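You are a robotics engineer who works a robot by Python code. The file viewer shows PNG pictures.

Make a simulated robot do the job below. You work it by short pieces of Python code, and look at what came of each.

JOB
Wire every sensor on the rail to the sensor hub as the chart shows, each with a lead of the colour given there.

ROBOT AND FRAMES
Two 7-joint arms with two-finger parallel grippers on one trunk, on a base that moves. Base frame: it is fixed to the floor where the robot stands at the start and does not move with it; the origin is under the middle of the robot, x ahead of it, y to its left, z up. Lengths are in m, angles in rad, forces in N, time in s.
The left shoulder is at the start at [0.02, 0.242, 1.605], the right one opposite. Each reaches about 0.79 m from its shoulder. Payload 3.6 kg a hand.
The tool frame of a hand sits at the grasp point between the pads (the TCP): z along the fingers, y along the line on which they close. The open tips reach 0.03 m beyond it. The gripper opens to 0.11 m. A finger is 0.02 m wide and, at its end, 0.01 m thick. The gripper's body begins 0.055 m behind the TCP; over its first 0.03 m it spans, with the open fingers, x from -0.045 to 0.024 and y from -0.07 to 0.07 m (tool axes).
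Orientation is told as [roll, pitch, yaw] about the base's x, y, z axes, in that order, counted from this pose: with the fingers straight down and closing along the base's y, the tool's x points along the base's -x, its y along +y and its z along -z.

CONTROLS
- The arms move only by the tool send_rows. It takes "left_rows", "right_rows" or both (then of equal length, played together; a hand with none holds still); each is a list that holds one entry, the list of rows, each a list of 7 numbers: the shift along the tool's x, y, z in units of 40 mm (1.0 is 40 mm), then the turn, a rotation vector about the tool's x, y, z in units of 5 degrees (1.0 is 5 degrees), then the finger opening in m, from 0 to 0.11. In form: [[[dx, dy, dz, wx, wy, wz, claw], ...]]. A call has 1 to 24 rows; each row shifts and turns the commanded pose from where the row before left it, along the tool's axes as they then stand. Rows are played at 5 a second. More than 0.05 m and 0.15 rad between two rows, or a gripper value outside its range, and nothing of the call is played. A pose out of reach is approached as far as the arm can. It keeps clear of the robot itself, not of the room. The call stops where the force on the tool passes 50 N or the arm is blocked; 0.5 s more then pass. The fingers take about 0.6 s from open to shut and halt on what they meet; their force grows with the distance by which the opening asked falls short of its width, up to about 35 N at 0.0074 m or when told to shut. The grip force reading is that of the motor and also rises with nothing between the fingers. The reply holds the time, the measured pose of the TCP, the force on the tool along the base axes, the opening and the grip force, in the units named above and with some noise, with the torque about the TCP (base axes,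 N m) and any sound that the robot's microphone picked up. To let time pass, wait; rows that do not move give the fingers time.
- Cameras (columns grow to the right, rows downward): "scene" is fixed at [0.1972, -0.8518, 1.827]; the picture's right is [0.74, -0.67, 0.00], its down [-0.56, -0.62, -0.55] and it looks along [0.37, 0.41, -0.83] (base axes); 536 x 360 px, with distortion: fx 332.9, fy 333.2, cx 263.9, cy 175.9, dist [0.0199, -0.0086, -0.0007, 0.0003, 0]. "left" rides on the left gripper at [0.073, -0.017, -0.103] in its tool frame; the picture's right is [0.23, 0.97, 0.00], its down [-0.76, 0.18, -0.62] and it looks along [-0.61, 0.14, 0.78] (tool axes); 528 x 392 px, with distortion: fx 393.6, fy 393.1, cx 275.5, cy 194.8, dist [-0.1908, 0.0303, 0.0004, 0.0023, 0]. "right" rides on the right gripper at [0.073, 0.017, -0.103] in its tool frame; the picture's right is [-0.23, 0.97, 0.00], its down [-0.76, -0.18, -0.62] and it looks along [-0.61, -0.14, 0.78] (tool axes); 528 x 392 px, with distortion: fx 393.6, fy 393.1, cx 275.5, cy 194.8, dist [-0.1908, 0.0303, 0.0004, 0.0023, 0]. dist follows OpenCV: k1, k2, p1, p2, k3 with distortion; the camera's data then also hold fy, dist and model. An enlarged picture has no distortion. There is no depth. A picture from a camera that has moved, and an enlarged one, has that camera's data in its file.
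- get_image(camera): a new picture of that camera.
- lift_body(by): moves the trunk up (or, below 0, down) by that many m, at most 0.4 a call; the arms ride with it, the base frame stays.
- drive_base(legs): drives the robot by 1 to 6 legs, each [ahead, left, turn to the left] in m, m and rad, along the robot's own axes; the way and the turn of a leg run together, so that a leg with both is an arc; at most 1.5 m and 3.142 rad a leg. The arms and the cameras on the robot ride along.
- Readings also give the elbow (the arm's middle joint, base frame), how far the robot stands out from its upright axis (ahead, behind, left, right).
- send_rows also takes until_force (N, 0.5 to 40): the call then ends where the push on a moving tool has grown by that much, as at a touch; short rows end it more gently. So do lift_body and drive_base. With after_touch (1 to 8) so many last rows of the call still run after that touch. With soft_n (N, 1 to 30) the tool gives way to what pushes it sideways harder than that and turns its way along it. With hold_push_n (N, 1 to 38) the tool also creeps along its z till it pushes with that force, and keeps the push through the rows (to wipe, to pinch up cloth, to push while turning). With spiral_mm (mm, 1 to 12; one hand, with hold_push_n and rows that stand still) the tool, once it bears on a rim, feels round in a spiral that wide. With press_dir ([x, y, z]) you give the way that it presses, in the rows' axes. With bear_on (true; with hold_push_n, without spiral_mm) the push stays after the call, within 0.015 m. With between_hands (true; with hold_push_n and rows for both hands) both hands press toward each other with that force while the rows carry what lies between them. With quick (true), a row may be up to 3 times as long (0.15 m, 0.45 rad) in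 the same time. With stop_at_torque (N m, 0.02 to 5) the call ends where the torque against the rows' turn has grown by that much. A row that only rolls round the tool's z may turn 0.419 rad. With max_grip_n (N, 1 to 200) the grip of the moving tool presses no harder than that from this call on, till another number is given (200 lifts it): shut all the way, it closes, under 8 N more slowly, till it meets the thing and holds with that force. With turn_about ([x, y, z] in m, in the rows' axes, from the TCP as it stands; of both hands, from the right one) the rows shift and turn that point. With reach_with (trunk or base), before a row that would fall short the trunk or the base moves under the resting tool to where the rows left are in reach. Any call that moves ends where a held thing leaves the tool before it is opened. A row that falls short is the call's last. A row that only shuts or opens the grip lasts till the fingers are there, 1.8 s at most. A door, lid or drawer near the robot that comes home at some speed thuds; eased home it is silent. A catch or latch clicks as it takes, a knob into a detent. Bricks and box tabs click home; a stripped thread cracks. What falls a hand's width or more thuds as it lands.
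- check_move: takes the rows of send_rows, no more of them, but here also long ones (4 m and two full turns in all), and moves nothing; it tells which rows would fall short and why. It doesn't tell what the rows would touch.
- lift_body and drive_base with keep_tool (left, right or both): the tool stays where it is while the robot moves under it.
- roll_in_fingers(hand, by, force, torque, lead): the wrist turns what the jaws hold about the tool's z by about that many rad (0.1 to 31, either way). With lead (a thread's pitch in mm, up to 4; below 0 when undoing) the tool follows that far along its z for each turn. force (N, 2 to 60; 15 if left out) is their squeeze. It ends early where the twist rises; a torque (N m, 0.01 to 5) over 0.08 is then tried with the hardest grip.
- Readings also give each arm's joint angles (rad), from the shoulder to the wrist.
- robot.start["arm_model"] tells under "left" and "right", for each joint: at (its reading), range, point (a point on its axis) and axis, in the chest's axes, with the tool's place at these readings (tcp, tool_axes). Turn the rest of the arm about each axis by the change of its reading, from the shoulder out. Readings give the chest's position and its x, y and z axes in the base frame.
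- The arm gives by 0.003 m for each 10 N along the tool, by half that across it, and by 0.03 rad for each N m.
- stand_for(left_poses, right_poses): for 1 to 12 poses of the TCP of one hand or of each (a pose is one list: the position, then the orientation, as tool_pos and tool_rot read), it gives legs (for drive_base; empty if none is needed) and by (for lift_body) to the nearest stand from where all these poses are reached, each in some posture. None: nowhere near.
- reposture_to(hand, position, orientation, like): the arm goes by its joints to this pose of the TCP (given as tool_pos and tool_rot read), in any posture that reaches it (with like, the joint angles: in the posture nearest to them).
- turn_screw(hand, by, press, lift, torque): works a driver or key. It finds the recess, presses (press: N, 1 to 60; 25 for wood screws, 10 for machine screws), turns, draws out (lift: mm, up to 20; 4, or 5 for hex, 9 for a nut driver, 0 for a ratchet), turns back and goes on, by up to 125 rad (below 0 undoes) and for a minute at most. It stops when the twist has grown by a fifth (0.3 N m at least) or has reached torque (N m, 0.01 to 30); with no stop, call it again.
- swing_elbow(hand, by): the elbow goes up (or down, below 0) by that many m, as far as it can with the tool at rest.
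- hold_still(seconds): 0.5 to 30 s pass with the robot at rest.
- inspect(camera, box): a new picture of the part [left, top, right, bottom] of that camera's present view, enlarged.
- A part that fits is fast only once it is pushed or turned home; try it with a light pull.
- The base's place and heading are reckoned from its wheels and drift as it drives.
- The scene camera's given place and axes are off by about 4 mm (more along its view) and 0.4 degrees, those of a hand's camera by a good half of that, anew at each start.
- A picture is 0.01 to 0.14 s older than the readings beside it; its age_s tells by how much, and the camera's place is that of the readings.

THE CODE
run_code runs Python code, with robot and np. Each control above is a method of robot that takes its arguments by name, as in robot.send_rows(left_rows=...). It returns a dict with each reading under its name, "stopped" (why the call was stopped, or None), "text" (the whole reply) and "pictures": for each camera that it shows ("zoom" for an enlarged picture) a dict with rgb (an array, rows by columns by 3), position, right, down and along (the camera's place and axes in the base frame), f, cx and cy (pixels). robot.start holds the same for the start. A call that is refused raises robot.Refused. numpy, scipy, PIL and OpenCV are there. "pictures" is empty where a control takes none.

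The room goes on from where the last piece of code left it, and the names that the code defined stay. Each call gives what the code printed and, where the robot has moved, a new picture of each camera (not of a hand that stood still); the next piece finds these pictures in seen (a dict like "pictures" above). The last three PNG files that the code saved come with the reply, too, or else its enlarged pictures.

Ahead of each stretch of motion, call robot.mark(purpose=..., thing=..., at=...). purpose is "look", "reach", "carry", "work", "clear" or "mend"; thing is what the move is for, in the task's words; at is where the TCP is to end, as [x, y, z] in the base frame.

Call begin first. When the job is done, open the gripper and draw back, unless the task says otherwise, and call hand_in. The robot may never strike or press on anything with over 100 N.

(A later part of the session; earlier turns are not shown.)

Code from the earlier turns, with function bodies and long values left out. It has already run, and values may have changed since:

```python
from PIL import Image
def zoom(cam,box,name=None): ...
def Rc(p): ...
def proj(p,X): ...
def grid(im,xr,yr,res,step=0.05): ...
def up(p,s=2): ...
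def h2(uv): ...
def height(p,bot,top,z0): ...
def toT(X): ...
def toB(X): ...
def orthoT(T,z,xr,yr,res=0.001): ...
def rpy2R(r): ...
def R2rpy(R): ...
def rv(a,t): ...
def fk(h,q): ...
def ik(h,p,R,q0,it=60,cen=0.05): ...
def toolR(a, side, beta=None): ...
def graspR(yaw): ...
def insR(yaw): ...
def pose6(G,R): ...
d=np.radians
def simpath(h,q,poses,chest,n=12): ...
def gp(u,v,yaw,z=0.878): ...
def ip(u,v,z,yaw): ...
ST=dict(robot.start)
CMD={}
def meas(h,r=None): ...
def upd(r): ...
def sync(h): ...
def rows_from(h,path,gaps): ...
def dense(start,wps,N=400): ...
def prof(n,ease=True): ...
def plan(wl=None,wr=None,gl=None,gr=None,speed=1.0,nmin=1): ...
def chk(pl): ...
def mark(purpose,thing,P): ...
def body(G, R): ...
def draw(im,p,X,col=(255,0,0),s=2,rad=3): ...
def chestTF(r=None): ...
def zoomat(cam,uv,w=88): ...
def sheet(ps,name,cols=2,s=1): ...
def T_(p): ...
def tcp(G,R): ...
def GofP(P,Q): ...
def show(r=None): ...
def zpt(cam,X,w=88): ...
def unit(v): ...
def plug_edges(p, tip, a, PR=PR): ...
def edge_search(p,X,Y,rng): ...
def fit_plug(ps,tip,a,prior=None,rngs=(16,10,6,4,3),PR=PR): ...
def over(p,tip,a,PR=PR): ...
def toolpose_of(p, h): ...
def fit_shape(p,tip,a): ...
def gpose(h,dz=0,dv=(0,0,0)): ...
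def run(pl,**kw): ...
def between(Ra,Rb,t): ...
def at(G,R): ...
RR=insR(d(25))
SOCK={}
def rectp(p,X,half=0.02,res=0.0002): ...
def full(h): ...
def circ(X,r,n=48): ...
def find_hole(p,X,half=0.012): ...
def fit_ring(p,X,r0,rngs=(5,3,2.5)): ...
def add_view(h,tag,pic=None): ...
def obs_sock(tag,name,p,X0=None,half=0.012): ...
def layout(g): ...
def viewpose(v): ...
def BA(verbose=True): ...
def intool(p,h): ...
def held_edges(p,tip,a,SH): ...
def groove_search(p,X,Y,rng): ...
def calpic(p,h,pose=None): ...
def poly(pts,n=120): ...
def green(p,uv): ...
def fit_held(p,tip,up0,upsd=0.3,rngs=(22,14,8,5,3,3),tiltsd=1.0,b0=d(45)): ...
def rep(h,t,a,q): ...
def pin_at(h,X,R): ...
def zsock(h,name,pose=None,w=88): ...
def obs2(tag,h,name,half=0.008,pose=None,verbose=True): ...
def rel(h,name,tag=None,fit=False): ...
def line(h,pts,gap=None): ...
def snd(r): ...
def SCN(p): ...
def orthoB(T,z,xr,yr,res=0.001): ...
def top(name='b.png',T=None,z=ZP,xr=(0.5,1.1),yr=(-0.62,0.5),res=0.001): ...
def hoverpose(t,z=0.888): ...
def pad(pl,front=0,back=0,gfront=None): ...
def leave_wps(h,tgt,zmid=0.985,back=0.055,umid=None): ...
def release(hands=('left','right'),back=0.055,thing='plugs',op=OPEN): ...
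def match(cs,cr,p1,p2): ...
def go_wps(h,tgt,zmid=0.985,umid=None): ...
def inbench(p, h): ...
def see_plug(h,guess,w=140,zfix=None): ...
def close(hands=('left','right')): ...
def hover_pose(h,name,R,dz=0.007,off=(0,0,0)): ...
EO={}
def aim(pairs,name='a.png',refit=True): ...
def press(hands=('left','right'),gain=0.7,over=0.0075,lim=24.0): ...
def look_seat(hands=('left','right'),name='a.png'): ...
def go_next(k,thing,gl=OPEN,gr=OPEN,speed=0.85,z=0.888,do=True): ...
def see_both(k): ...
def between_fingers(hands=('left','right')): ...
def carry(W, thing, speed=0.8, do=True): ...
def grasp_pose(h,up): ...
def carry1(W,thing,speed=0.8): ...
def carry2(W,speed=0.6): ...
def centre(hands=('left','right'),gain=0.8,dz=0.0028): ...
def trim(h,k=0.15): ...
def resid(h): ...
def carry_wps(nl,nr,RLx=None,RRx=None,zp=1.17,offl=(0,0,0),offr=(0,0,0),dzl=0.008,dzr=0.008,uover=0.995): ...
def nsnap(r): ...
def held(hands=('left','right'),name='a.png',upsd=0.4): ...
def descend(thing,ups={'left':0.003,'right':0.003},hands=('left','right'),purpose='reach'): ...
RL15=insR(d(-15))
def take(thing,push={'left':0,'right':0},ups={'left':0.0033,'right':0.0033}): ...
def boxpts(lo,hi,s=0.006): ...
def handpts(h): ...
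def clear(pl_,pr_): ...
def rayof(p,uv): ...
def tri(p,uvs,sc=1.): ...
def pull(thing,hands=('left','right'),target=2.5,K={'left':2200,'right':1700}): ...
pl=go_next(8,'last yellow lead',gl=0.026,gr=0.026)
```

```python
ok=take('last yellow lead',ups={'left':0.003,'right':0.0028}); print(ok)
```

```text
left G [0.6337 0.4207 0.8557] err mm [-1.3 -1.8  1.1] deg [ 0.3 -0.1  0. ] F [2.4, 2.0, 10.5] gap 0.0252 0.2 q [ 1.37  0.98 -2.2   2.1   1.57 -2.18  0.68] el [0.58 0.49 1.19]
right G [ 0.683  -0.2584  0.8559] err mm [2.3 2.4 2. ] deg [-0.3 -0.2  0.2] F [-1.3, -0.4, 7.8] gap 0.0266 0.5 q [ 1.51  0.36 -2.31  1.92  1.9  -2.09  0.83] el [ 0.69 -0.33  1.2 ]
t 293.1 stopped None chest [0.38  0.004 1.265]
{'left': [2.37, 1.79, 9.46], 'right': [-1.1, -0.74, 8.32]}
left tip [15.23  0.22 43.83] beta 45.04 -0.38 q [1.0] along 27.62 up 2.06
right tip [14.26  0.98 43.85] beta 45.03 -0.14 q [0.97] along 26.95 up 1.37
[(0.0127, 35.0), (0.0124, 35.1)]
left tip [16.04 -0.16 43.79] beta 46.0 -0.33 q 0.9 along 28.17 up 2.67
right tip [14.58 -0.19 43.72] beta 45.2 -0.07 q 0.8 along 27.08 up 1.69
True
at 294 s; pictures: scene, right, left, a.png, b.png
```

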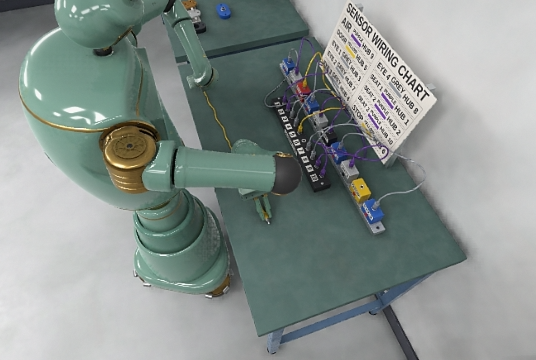

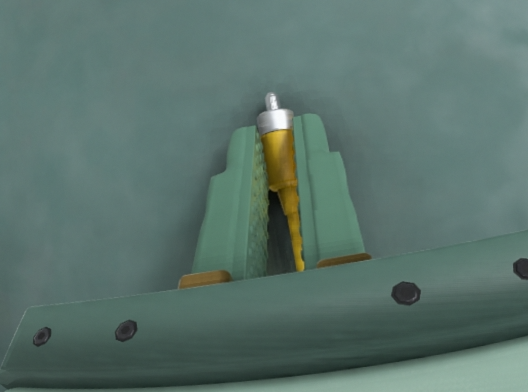

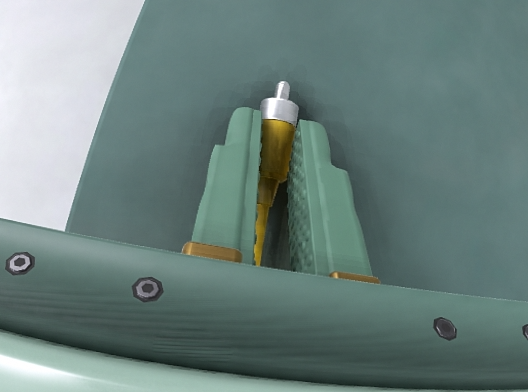

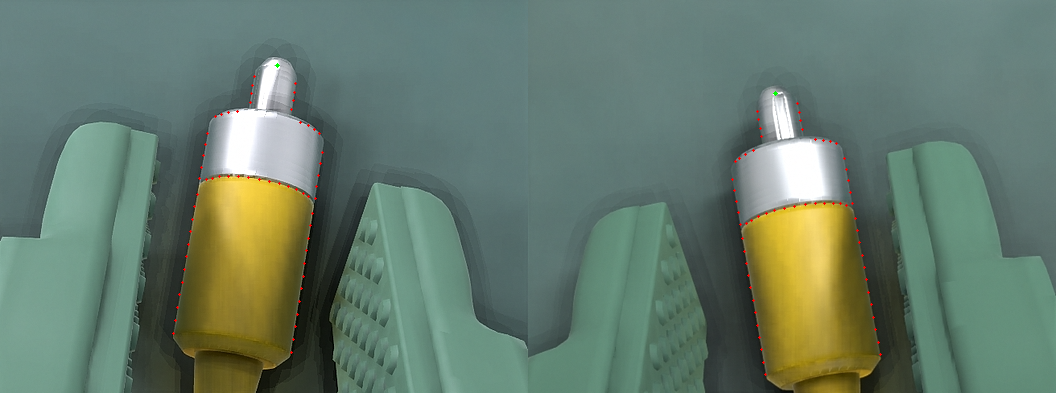

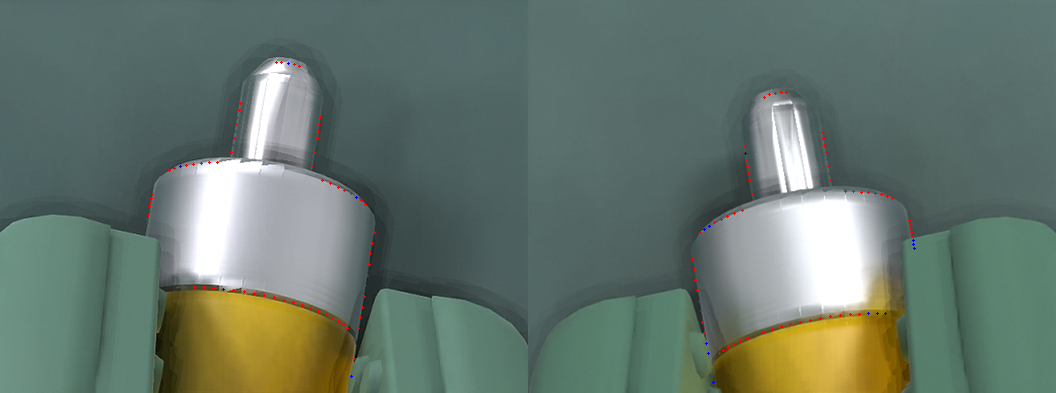

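```python
W=carry_wps('H6','STOP',RLx=RL15,RRx=RR)
for h,Rx in(('left',RL15),('right',RR)):
    g=GofP(*W[h][1]); W[h][1]=at((0.73,g[1],1.07),between(CMD[h][1],Rx,0.5))
vh=SOCK['H6'][1]
W['left']=W['left'][:5]+[at((0.935,vh+0.002,1.075),RL15),at((0.897,vh,0.995),RL15),hover_pose('left','H6',RL15,0.03,(-0.009,0,0)),W['left'][-1]]
W['right']=W['right'][:5]+[at((0.994,-0.297,1.075),RR)]+W['right'][5:]
for h in W: print(h,[tuple(float(x) for x in GofP(*p).round(3)) for p in W[h]])
print('clear',[round(float(clear(a,b)),3) for a,b in zip(W['left'],W['right'])])
old=dict(CMD); pre={h:[(CMD[h][0]+[0,0,z],CMD[h][1]) for z in(0.0025,0.007,0.014)] for h in CMD}
for h in CMD: CMD[h]=pre[h][-1]
p1=plan(W['left'][:3],W['right'][:3],speed=0.85); CMD.update(old)
p1={h:(pre[h]+p1[h][0],[0.0]*3+p1[h][1]) for h in p1}; r=chk(p1)
assert 'every row' in r['text'] and len(p1['left'][0])<=24
mark('carry','last yellow lead',W['left'][-1][0]); r=run(p1); show(); print(snd(r))
```

```text
left [(0.635, 0.414, 0.904), (0.73, 0.195, 1.07), (0.865, -0.005, 1.16), (0.94, -0.015, 1.17), (0.995, -0.02, 1.135), (0.935, -0.028, 1.075), (0.897, -0.03, 0.995), (0.906, -0.031, 0.939), (0.915, -0.031, 0.917)]
right [(0.681, -0.253, 0.904), (0.73, -0.3, 1.07), (0.865, -0.317, 1.16), (0.94, -0.307, 1.17), (0.995, -0.302, 1.135), (0.994, -0.297, 1.075), (0.996, -0.295, 1.03), (0.997, -0.291, 0.977), (0.997, -0.291, 0.952)]
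clear [0.241, 0.335, 0.206, 0.191, 0.181, 0.175, 0.187, 0.18, 0.177]
n 21 every row is in reach
left G [ 0.8648 -0.0082  1.158 ] err mm [-0.2 -2.9 -2. ] deg [ 0.2 -0.1  0.2] F [-0.3, 0.6, -1.4] gap 0.0127 35.0 q [ 1.87  0.32 -1.6   1.9   1.61 -1.67  1.78] el [0.7  0.32 1.33]
right G [ 0.8662 -0.3208  1.1607] err mm [ 1.2 -3.9  0.6] deg [ 0.1 -0.2  0.3] F [-0.2, -0.4, -0.1] gap 0.0124 35.4 q [ 1.94  1.33 -1.69  2.01  1.84 -1.2   0.51] el [ 0.5  -0.54  1.29]
t 299.3 stopped None chest [0.381 0.003 1.266]
[]
at 299 s; pictures: scene, right, left
```

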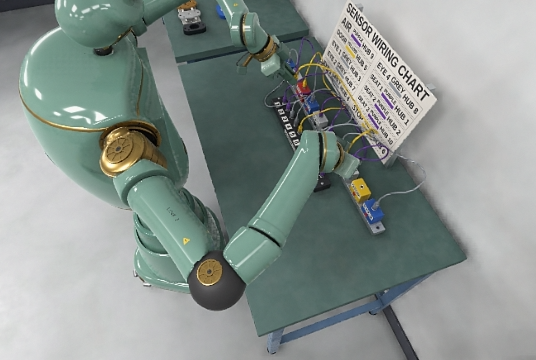

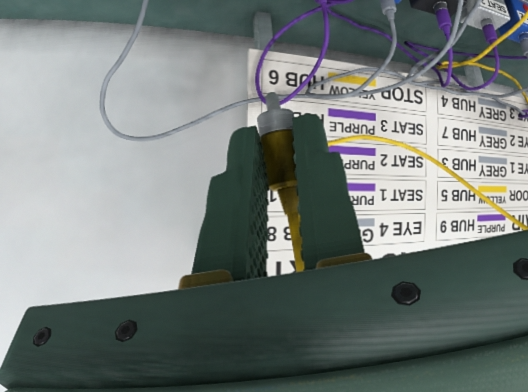

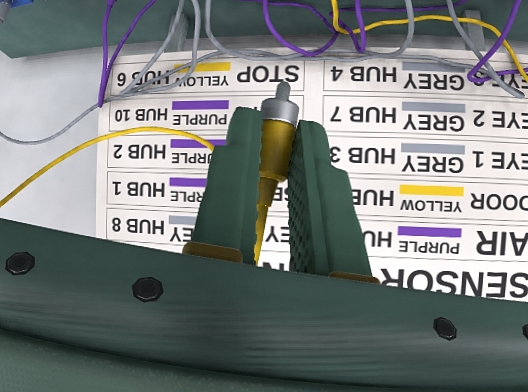

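```python
ok=carry2(W,0.7)
if ok: aim([('left','H6'),('right','STOP')])
```

```text
n 19 every row is in reach
left G [ 0.9141 -0.0332  0.9157] err mm [-1.2 -2.4 -1.5] deg [ 0.5 -0.1 -0. ] F [-0.3, -0.6, 0.3] gap 0.0127 34.9 q [ 1.32  0.18 -1.8   1.51  0.77 -1.27  1.84] el [0.7  0.27 1.16]
right G [ 0.9985 -0.2904  0.9522] err mm [ 1.3  0.7 -0.1] deg [ 0.3 -0.3 -0. ] F [-0.2, 0.1, -1.1] gap 0.0124 35.0 q [ 1.44  0.89 -1.77  1.38  1.46 -0.45  0.32] el [ 0.61 -0.46  1.21]
t 303.4 stopped None chest [0.381 0.002 1.267]
[]
left tip [15.92  0.43 44.42] beta 45.07 0.25 q 0.51 along 28.52 up 2.14
left H6 socket - pin mm [ 0.03  1.94 -7.65] q 0.88 0.92 | by readings [ 0.9  2.3 -7.3] | by cmd [ 0. -0. -8.]
right tip [14.67 -0.11 43.64] beta 45.42 0.0 q 0.36 along 27.09 up 1.81
right STOP socket - pin mm [-0.89  0.68 -8.73] q 0.88 0.84 | by readings [-1.5  0.4 -8.4] | by cmd [ 0.  0. -8.]
at 303 s; pictures: scene, right, left, a.png
```

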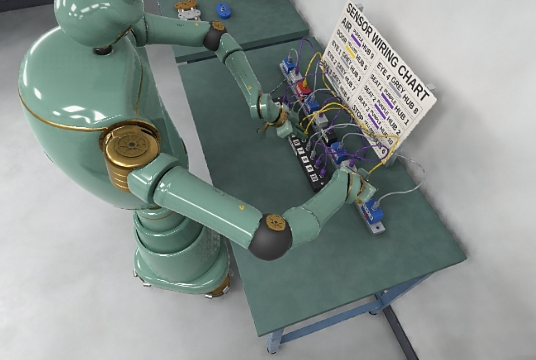

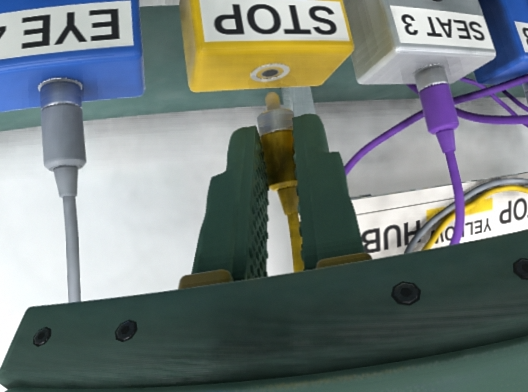

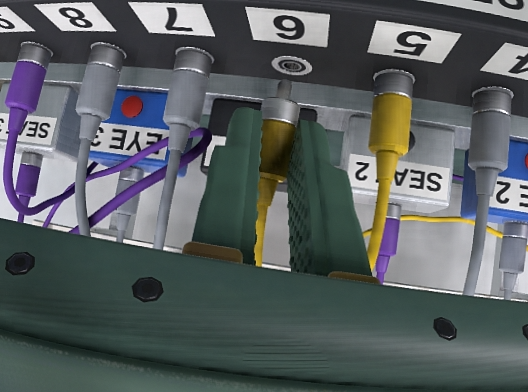

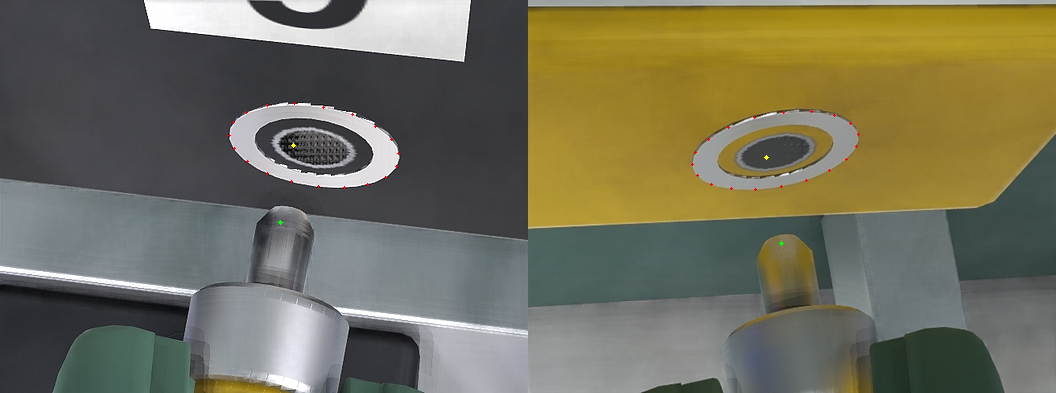

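```python
mark('work','yellow lead into H6 and STOP',CMD['left'][0]+[0,0,EO['left'][2]-0.0089])
r=press(gain=0.7,over=0.0072); print(nsnap(r)); look_seat()
```

```text
left G [ 0.9139 -0.0316  0.901 ] err mm [-1.7 -1.9  7.1] deg [ 0.1 -1.2 -0.2] F [0.4, -0.2, 15.5] gap 0.0127 35.0 q [ 1.3   0.18 -1.82  1.48  0.71 -1.23  1.86] el [0.69 0.27 1.15]
right G [ 0.9956 -0.291   0.9341] err mm [-1.2 -0.3  6.3] deg [ 0.4 -0.9 -0.2] F [-5.1, -1.0, 11.9] gap 0.0124 36.0 q [ 1.42  0.87 -1.81  1.36  1.43 -0.39  0.32] el [ 0.61 -0.46  1.2 ]
t 306.4 stopped None chest [0.378 0.004 1.264]
['heard: snap, snap']
2
at 306 s; pictures: scene, right, left, a.png
```

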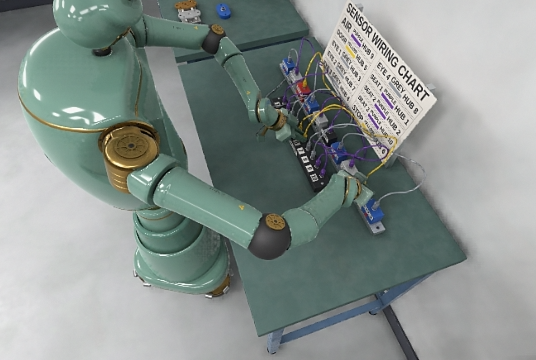

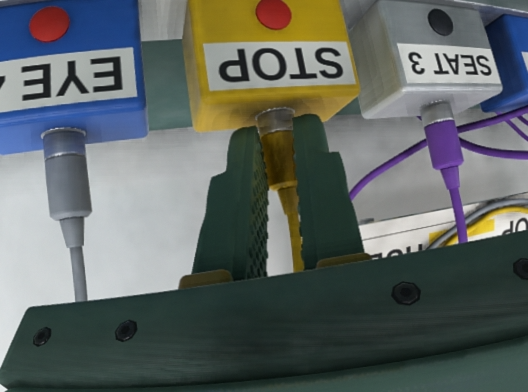

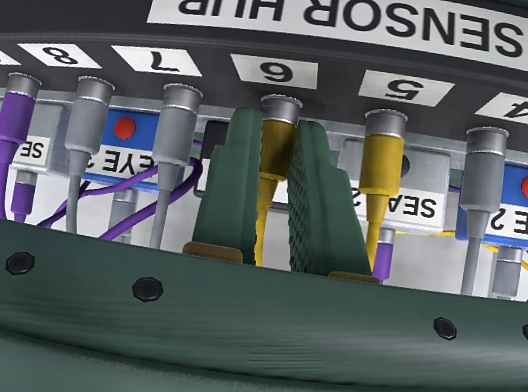

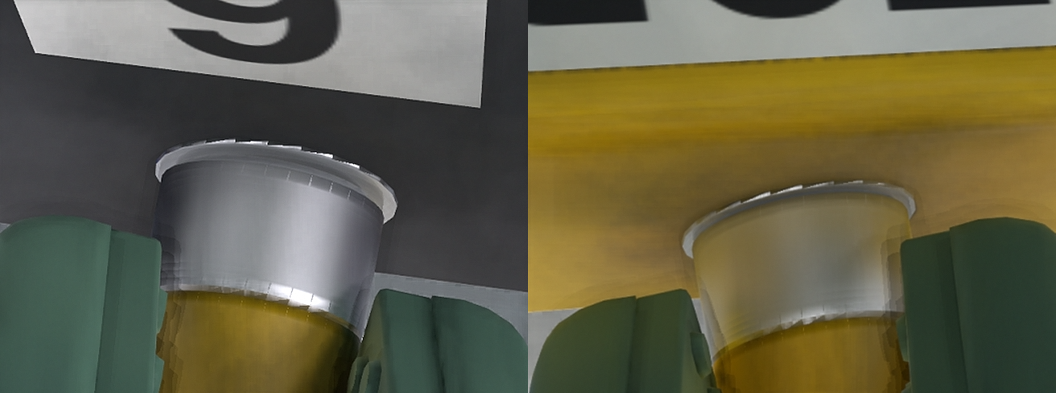

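```python
ok=pull('yellow plugs in H6 and STOP',K={'left':2200,'right':1600}); look_seat()
```

```text
left pull [0.11, 1.23, 1.0] rise mm 1.3
right pull [-2.81, 0.32, -2.27] rise mm 0.3
left pull [-0.83, 1.06, -2.5] rise mm 1.4
right pull [-3.28, 0.7, -2.05] rise mm 0.4
[] holds True
at 309 s; pictures: scene, a.png
```

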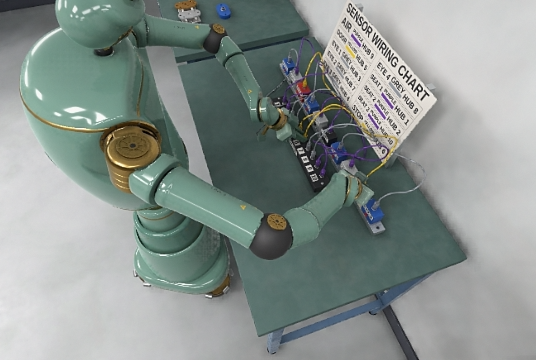

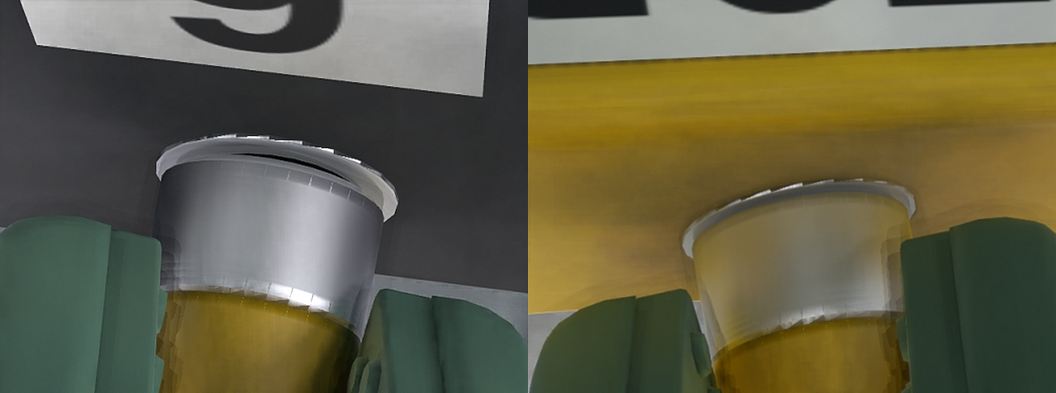

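```python
r=release(thing='yellow plugs in H6 and STOP',op=0.0225,back=0.06)
z=[zoom('left',[150,20,280,117]),zoom('left',[220,25,350,122]),zoom('left',[300,35,430,132]),zoom('right',[215,30,345,127])]
sheet(z,'a.png')
```

```text
left G [ 0.8737 -0.0206  0.9434] err mm [-0.7 -2.  -2.3] deg [ 0.2 -0.3 -0. ] F [0.1, 0.2, -0.2] gap 0.0225 0.0 q [ 1.35  0.27 -1.78  1.76  0.82 -1.46  1.96] el [0.69 0.3  1.16]
right G [ 0.9598 -0.3075  0.9794] err mm [1.7 1.1 0.6] deg [ 0.1 -0.  -0.1] F [0.0, 0.0, -0.2] gap 0.0222 0.3 q [ 1.5   1.05 -1.79  1.6   1.38 -0.52  0.44] el [ 0.58 -0.49  1.23]
t 310.5 stopped None chest [0.381 0.005 1.266]
[]
at 311 s; pictures: scene, right, left, a.png
```

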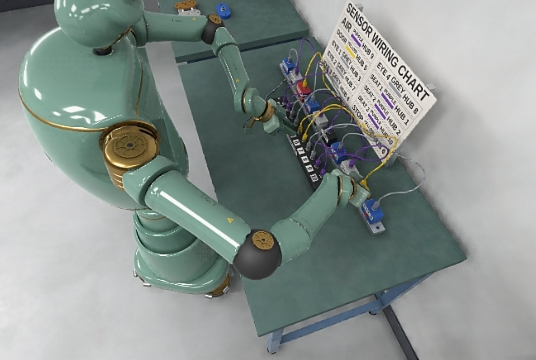

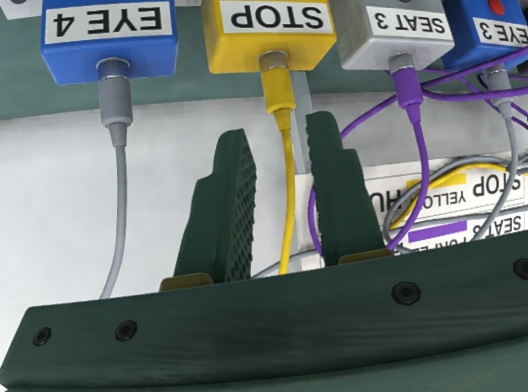

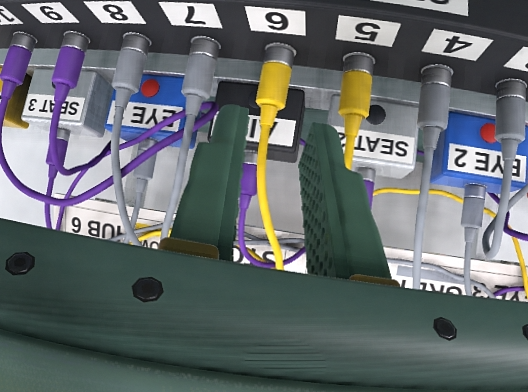

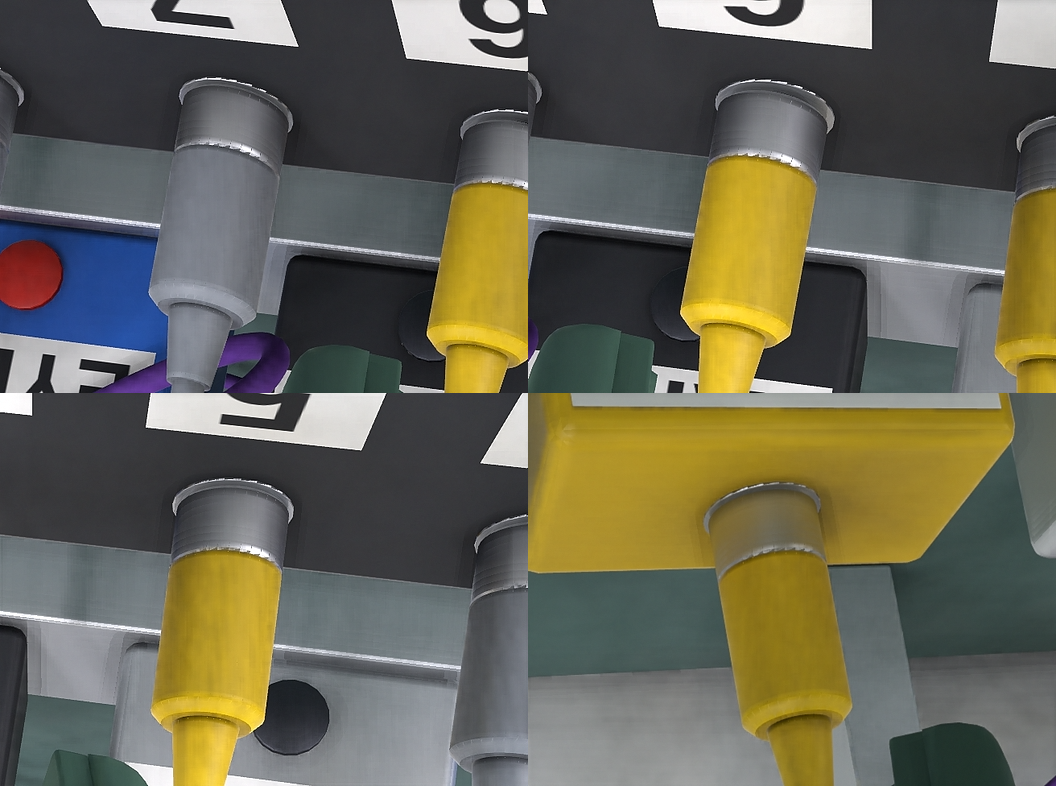

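```python
f=inbench(full('left'),'left'); ims=[]
for n in ['H4','H5','H6','H7','H8']:
    c=proj(f,SOCK[n]+[0,0,0.004])[0]; w=66
    z=zoom('left',[int(c[0]-w/2),max(0,int(c[1]-w*0.37)),int(c[0]+w/2),max(0,int(c[1]-w*0.37))+49]); ims.append(z)
zs=zoom('scene',[290,128,322,150]); 
sheet(ims[1:4]+[ims[0]],'a.png'); Image.fromarray(zs['rgb']).resize((1072,720),Image.BICUBIC).save('b.png')
```

```text
at 311 s; pictures: a.png, b.png
```

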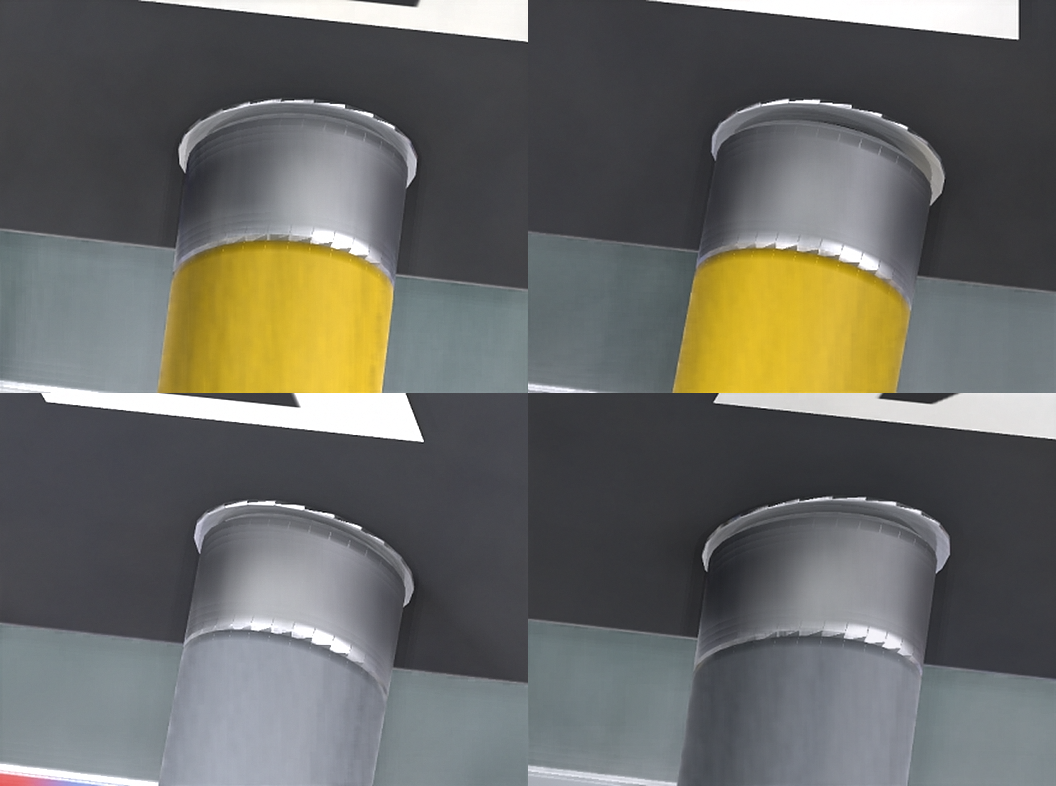

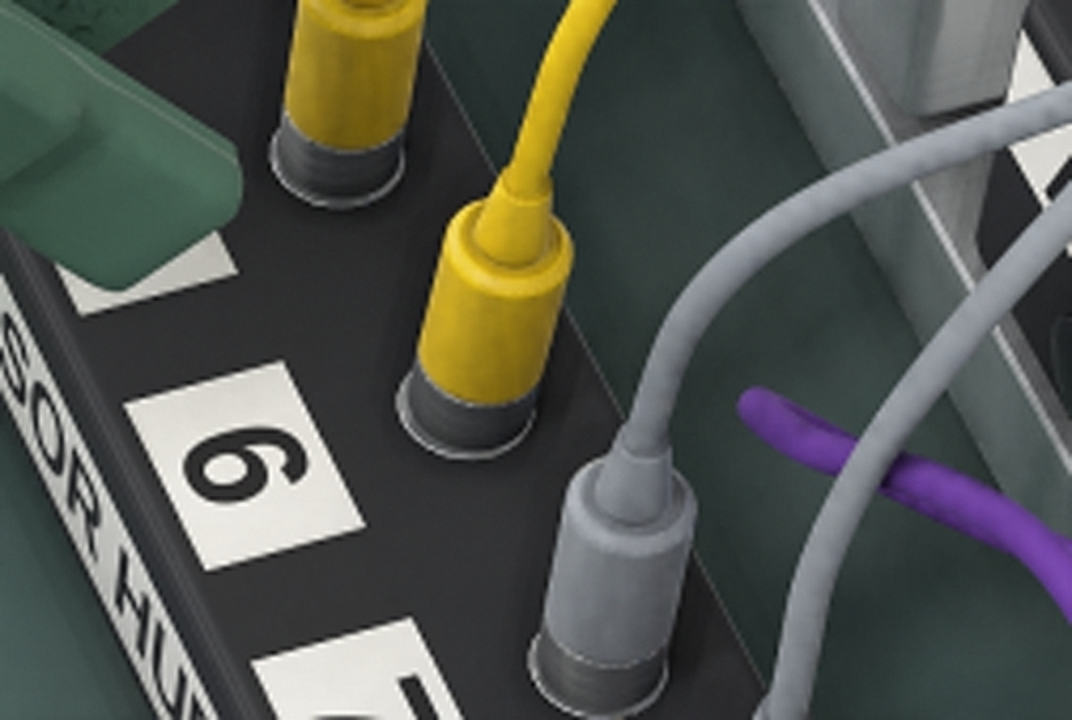

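```python
gl_=GofP(*CMD['left']); gr_=GofP(*CMD['right'])
wl=[at(gl_+[-0.05,0.015,0.02],CMD['left'][1]),at((0.74,0.09,0.985),insR(d(-3)))]
wr=[at(gr_+[-0.055,-0.022,0.02],CMD['right'][1]),at((0.77,-0.37,1.0),RR)]
g=lambda f:0.0225+(0.09-0.0225)*np.clip((np.asarray(f)-0.25)/0.6,0,1)
pl=pad(plan(wl,wr,g,g,speed=0.7),back=1); r=chk(pl); assert 'every row' in r['text']
mark('clear','wired sensors and hub',wl[-1][0]); r=run(pl); show(); print(snd(r))
za=zoom('scene',[262,50,372,160]); zb=zoom('scene',[290,120,430,245])
Image.fromarray(za['rgb']).resize((za['rgb'].shape[1]*2,za['rgb'].shape[0]*2),Image.BICUBIC).save('a.png'); Image.fromarray(zb['rgb']).resize((zb['rgb'].shape[1]*2,zb['rgb'].shape[0]*2),Image.BICUBIC).save('b.png')
T=top('c.png',xr=(0.75,1.25),yr=(-0.55,0.6),res=0.0008)
```

```text
n 9 every row is in reach
left G [0.7383 0.0873 0.9812] err mm [-1.8 -2.7 -3.9] deg [ 0.1 -0.3 -0.1] F [-0.5, 0.1, 0.4] gap 0.0897 0.0 q [ 1.26  0.52 -1.8   2.41  1.08 -2.25  2.62] el [0.66 0.38 1.15]
right G [ 0.7709 -0.3711  0.9994] err mm [ 0.8 -1.1 -0.7] deg [ 0.3 -0.3 -0.2] F [0.2, 0.1, -0.4] gap 0.0903 0.0 q [ 1.42  1.69 -1.78  2.2   1.23 -0.48  0.4 ] el [ 0.39 -0.55  1.26]
t 312.9 stopped None chest [0.381 0.005 1.265]
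[]
at 313 s; pictures: scene, right, left, a.png, b.png, c.png
```

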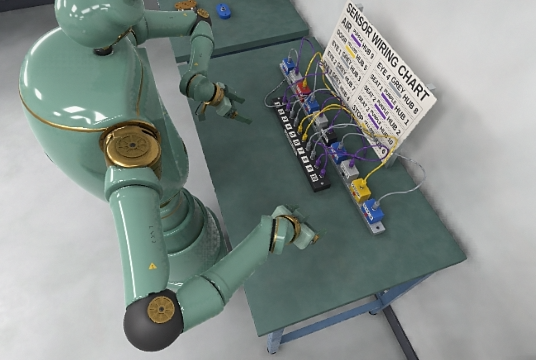

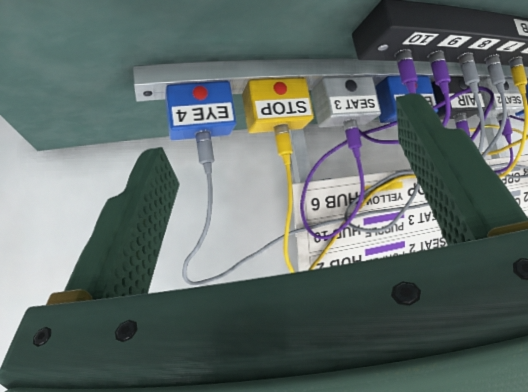

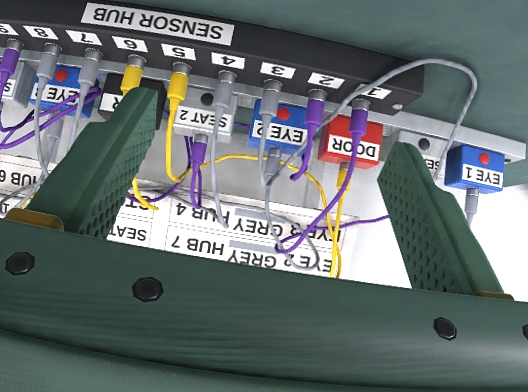

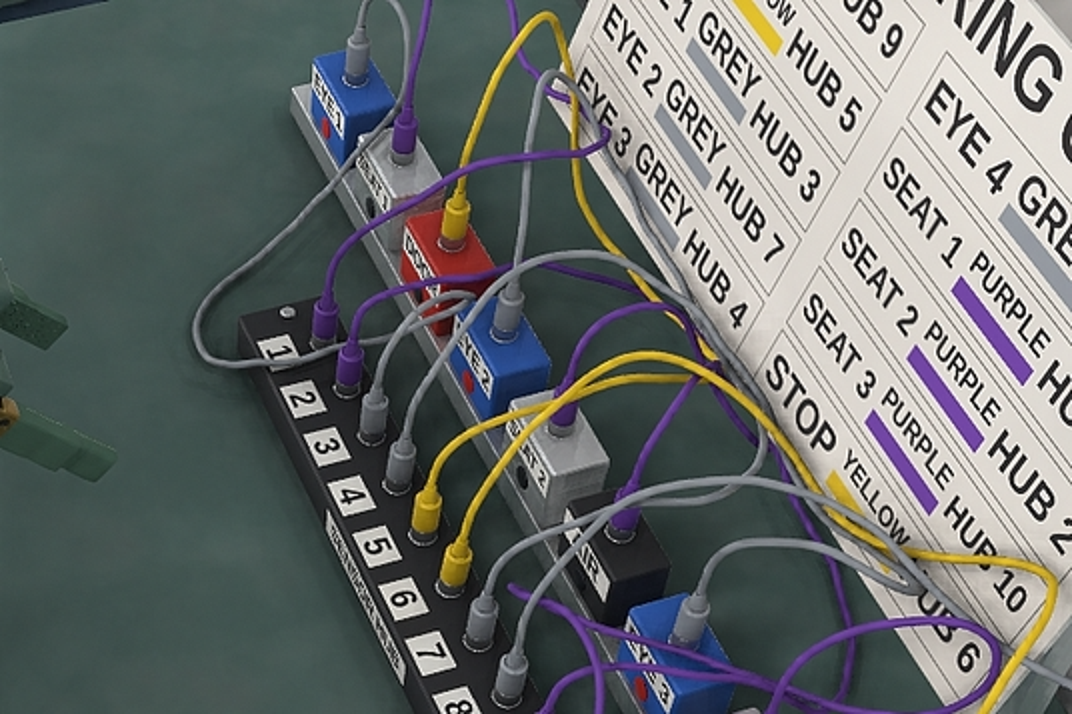

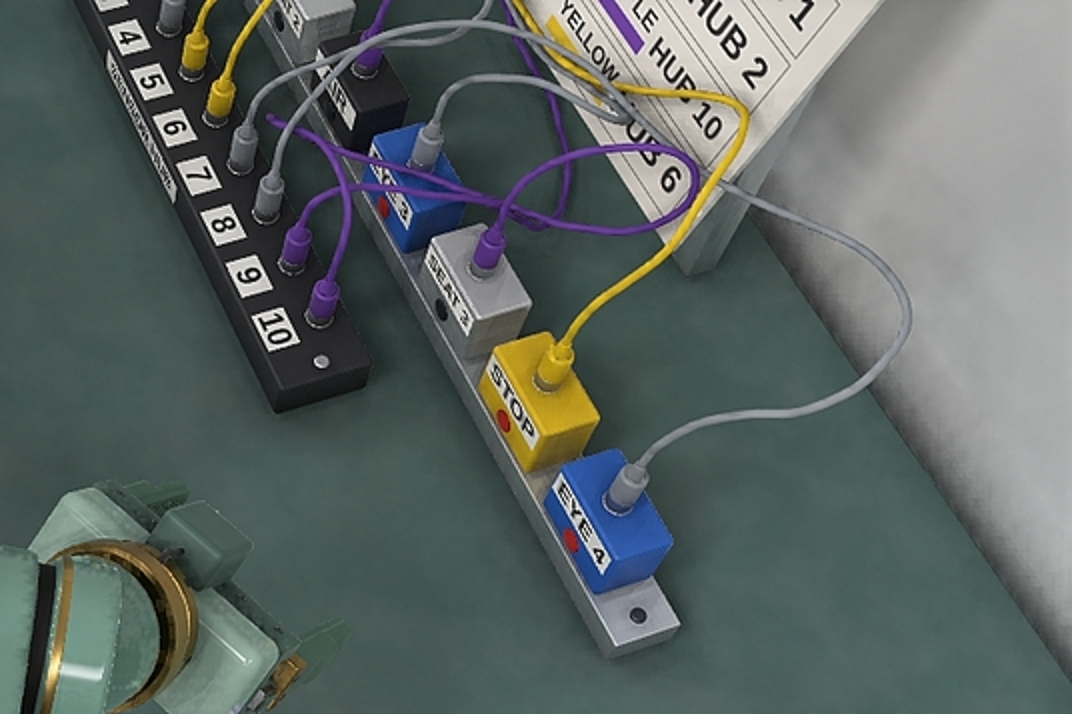

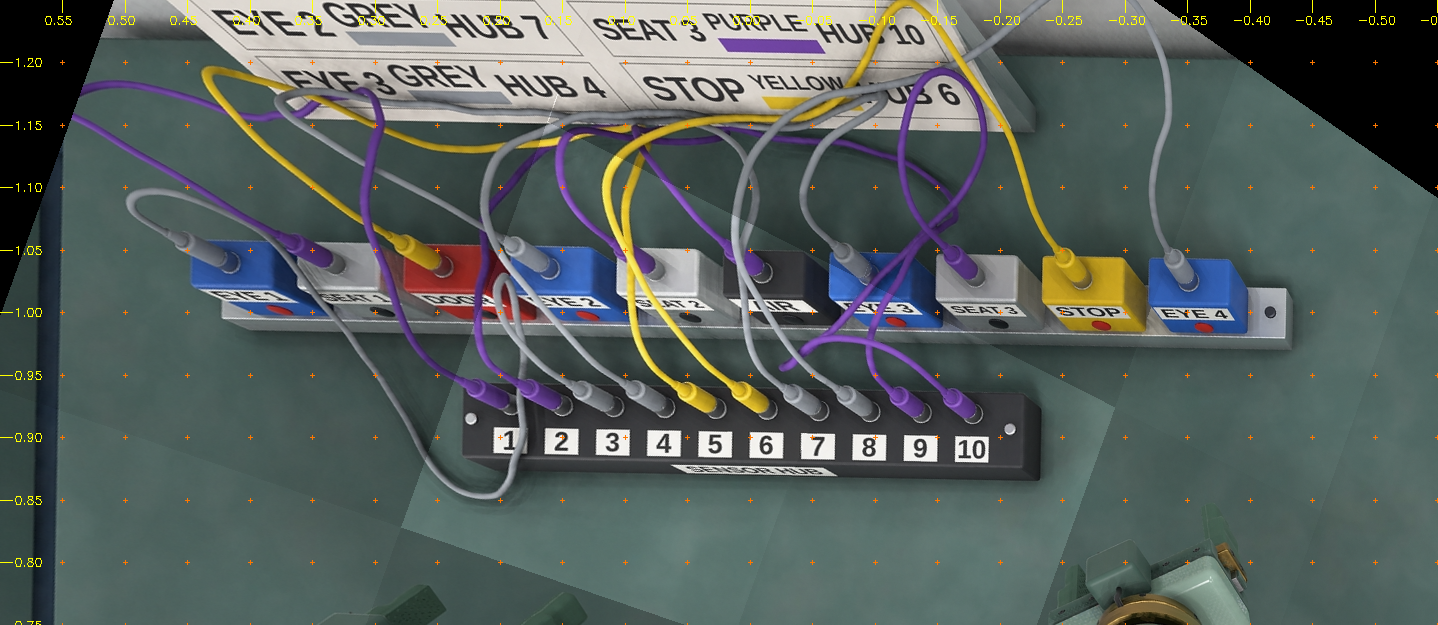

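```python
from PIL import ImageDraw
fS=SCN(T_(full('scene'))) if False else None
rs=robot.get_image(camera='scene')['pictures']['scene']; fS=SCN(T_(rs))
def crop(cam,f,X,w):
    c=proj(f,X)[0]; W_,H_=(536,360) if cam=='scene' else (528,392); hh=w*H_/W_
    l=float(np.clip(c[0]-w/2,0,W_-w)); t=float(np.clip(c[1]-hh/2,0,H_-hh))
    im=zoom(cam,[int(l),int(t),int(l+w),int(t+hh)])['rgb']; return Image.fromarray(im).resize((300,210),Image.LANCZOS)
names=['H%d'%i for i in range(1,11)]+['EYE1','SEAT1','DOOR','EYE2','SEAT2','AIR','EYE3','SEAT3','STOP','EYE4']
S=Image.new('RGB',(1500,840))
for i,n in enumerate(names):
    im=crop('scene',fS,SOCK[n]+[0,0,0.012],18); ImageDraw.Draw(im).text((4,4),n,fill=(255,255,0)); S.paste(im,(300*(i%5),210*(i//5)))
S.save('a.png')
fL=inbench(full('left'),'left'); fR=inbench(full('right'),'right')
S=Image.new('RGB',(1500,840))
for i,n in enumerate(names):
    cam,f=('right',fR) if n in('H9','H10','SEAT3','STOP','EYE4') else ('left',fL)
    im=crop(cam,f,SOCK[n]+[0,0,0.01],56).rotate(180); ImageDraw.Draw(im).text((4,4),n,fill=(255,255,0)); S.paste(im,(300*(i%5),210*(i//5)))
S.save('b.png')
zc=zoom('scene',[310,0,450,170]); Image.fromarray(zc['rgb']).resize((zc['rgb'].shape[1]*2,zc['rgb'].shape[0]*2),Image.BICUBIC).save('c.png')
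```

```text
at 313 s; pictures: a.png, b.png, c.png
```

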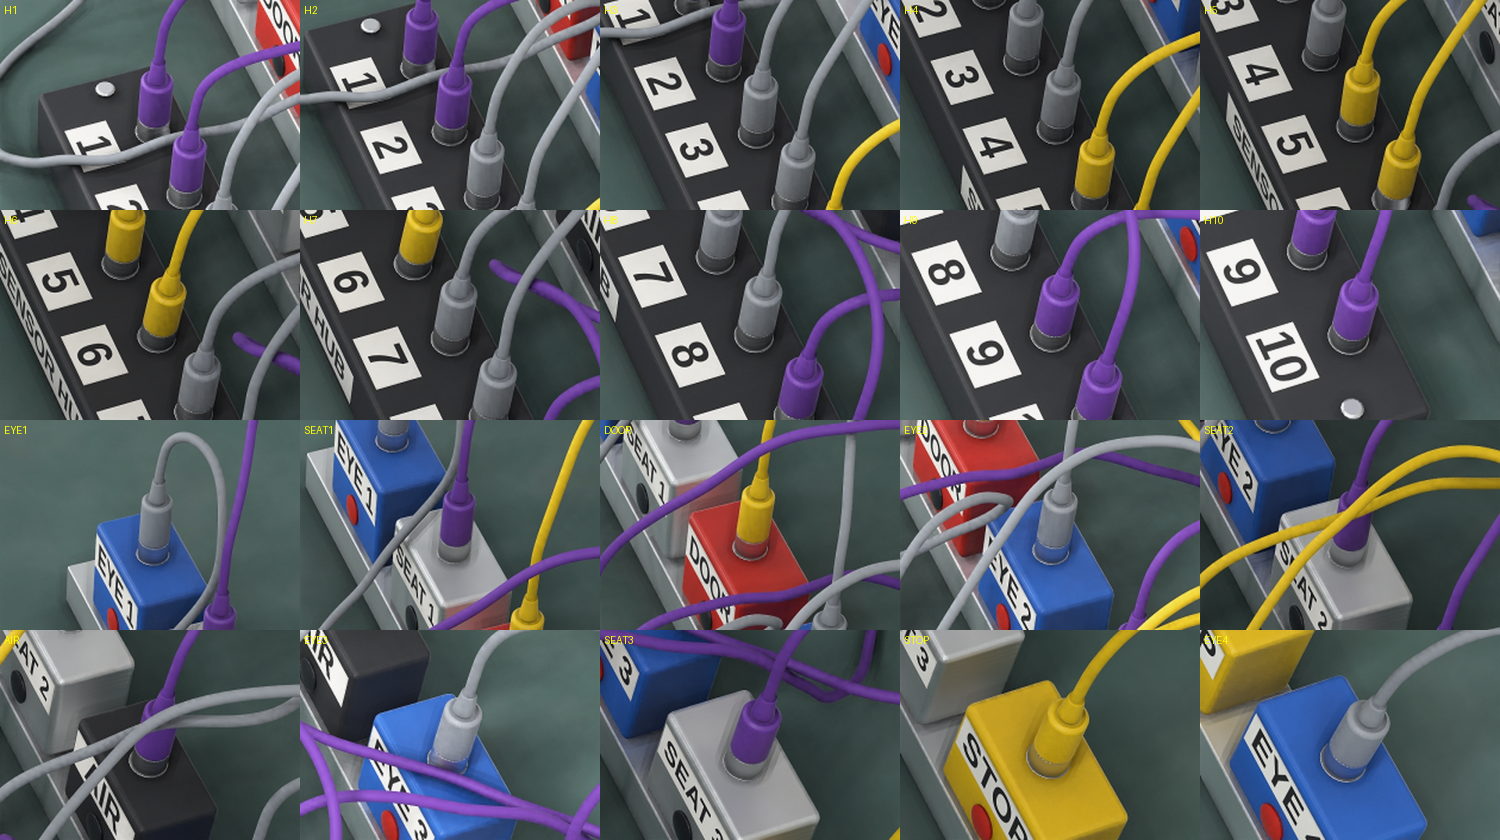

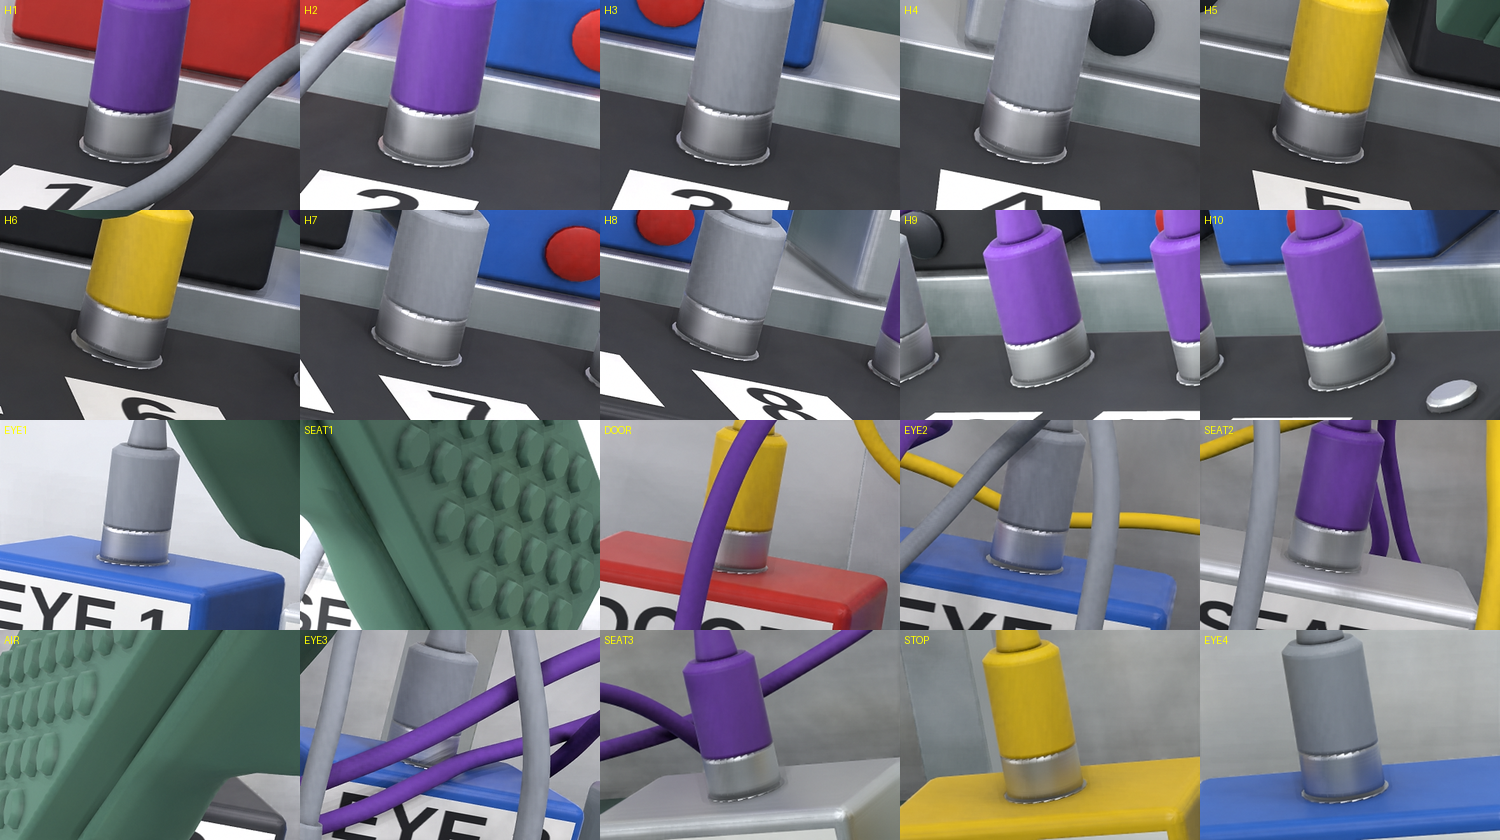

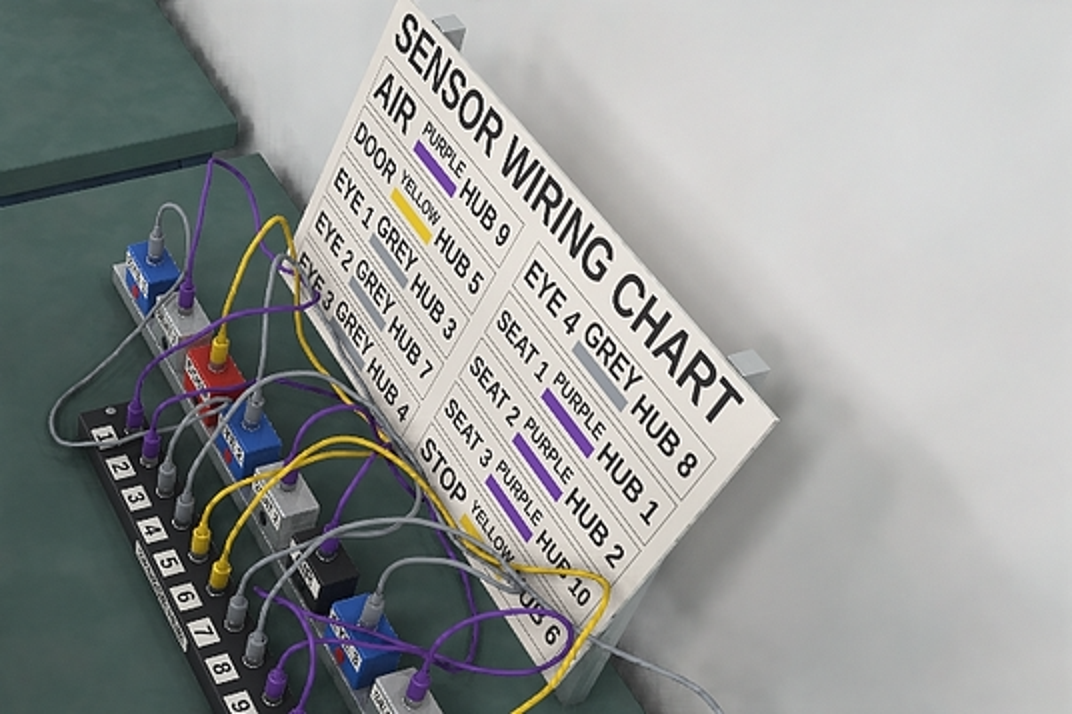

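Request:
hand_in()

```text
Handed in.
```

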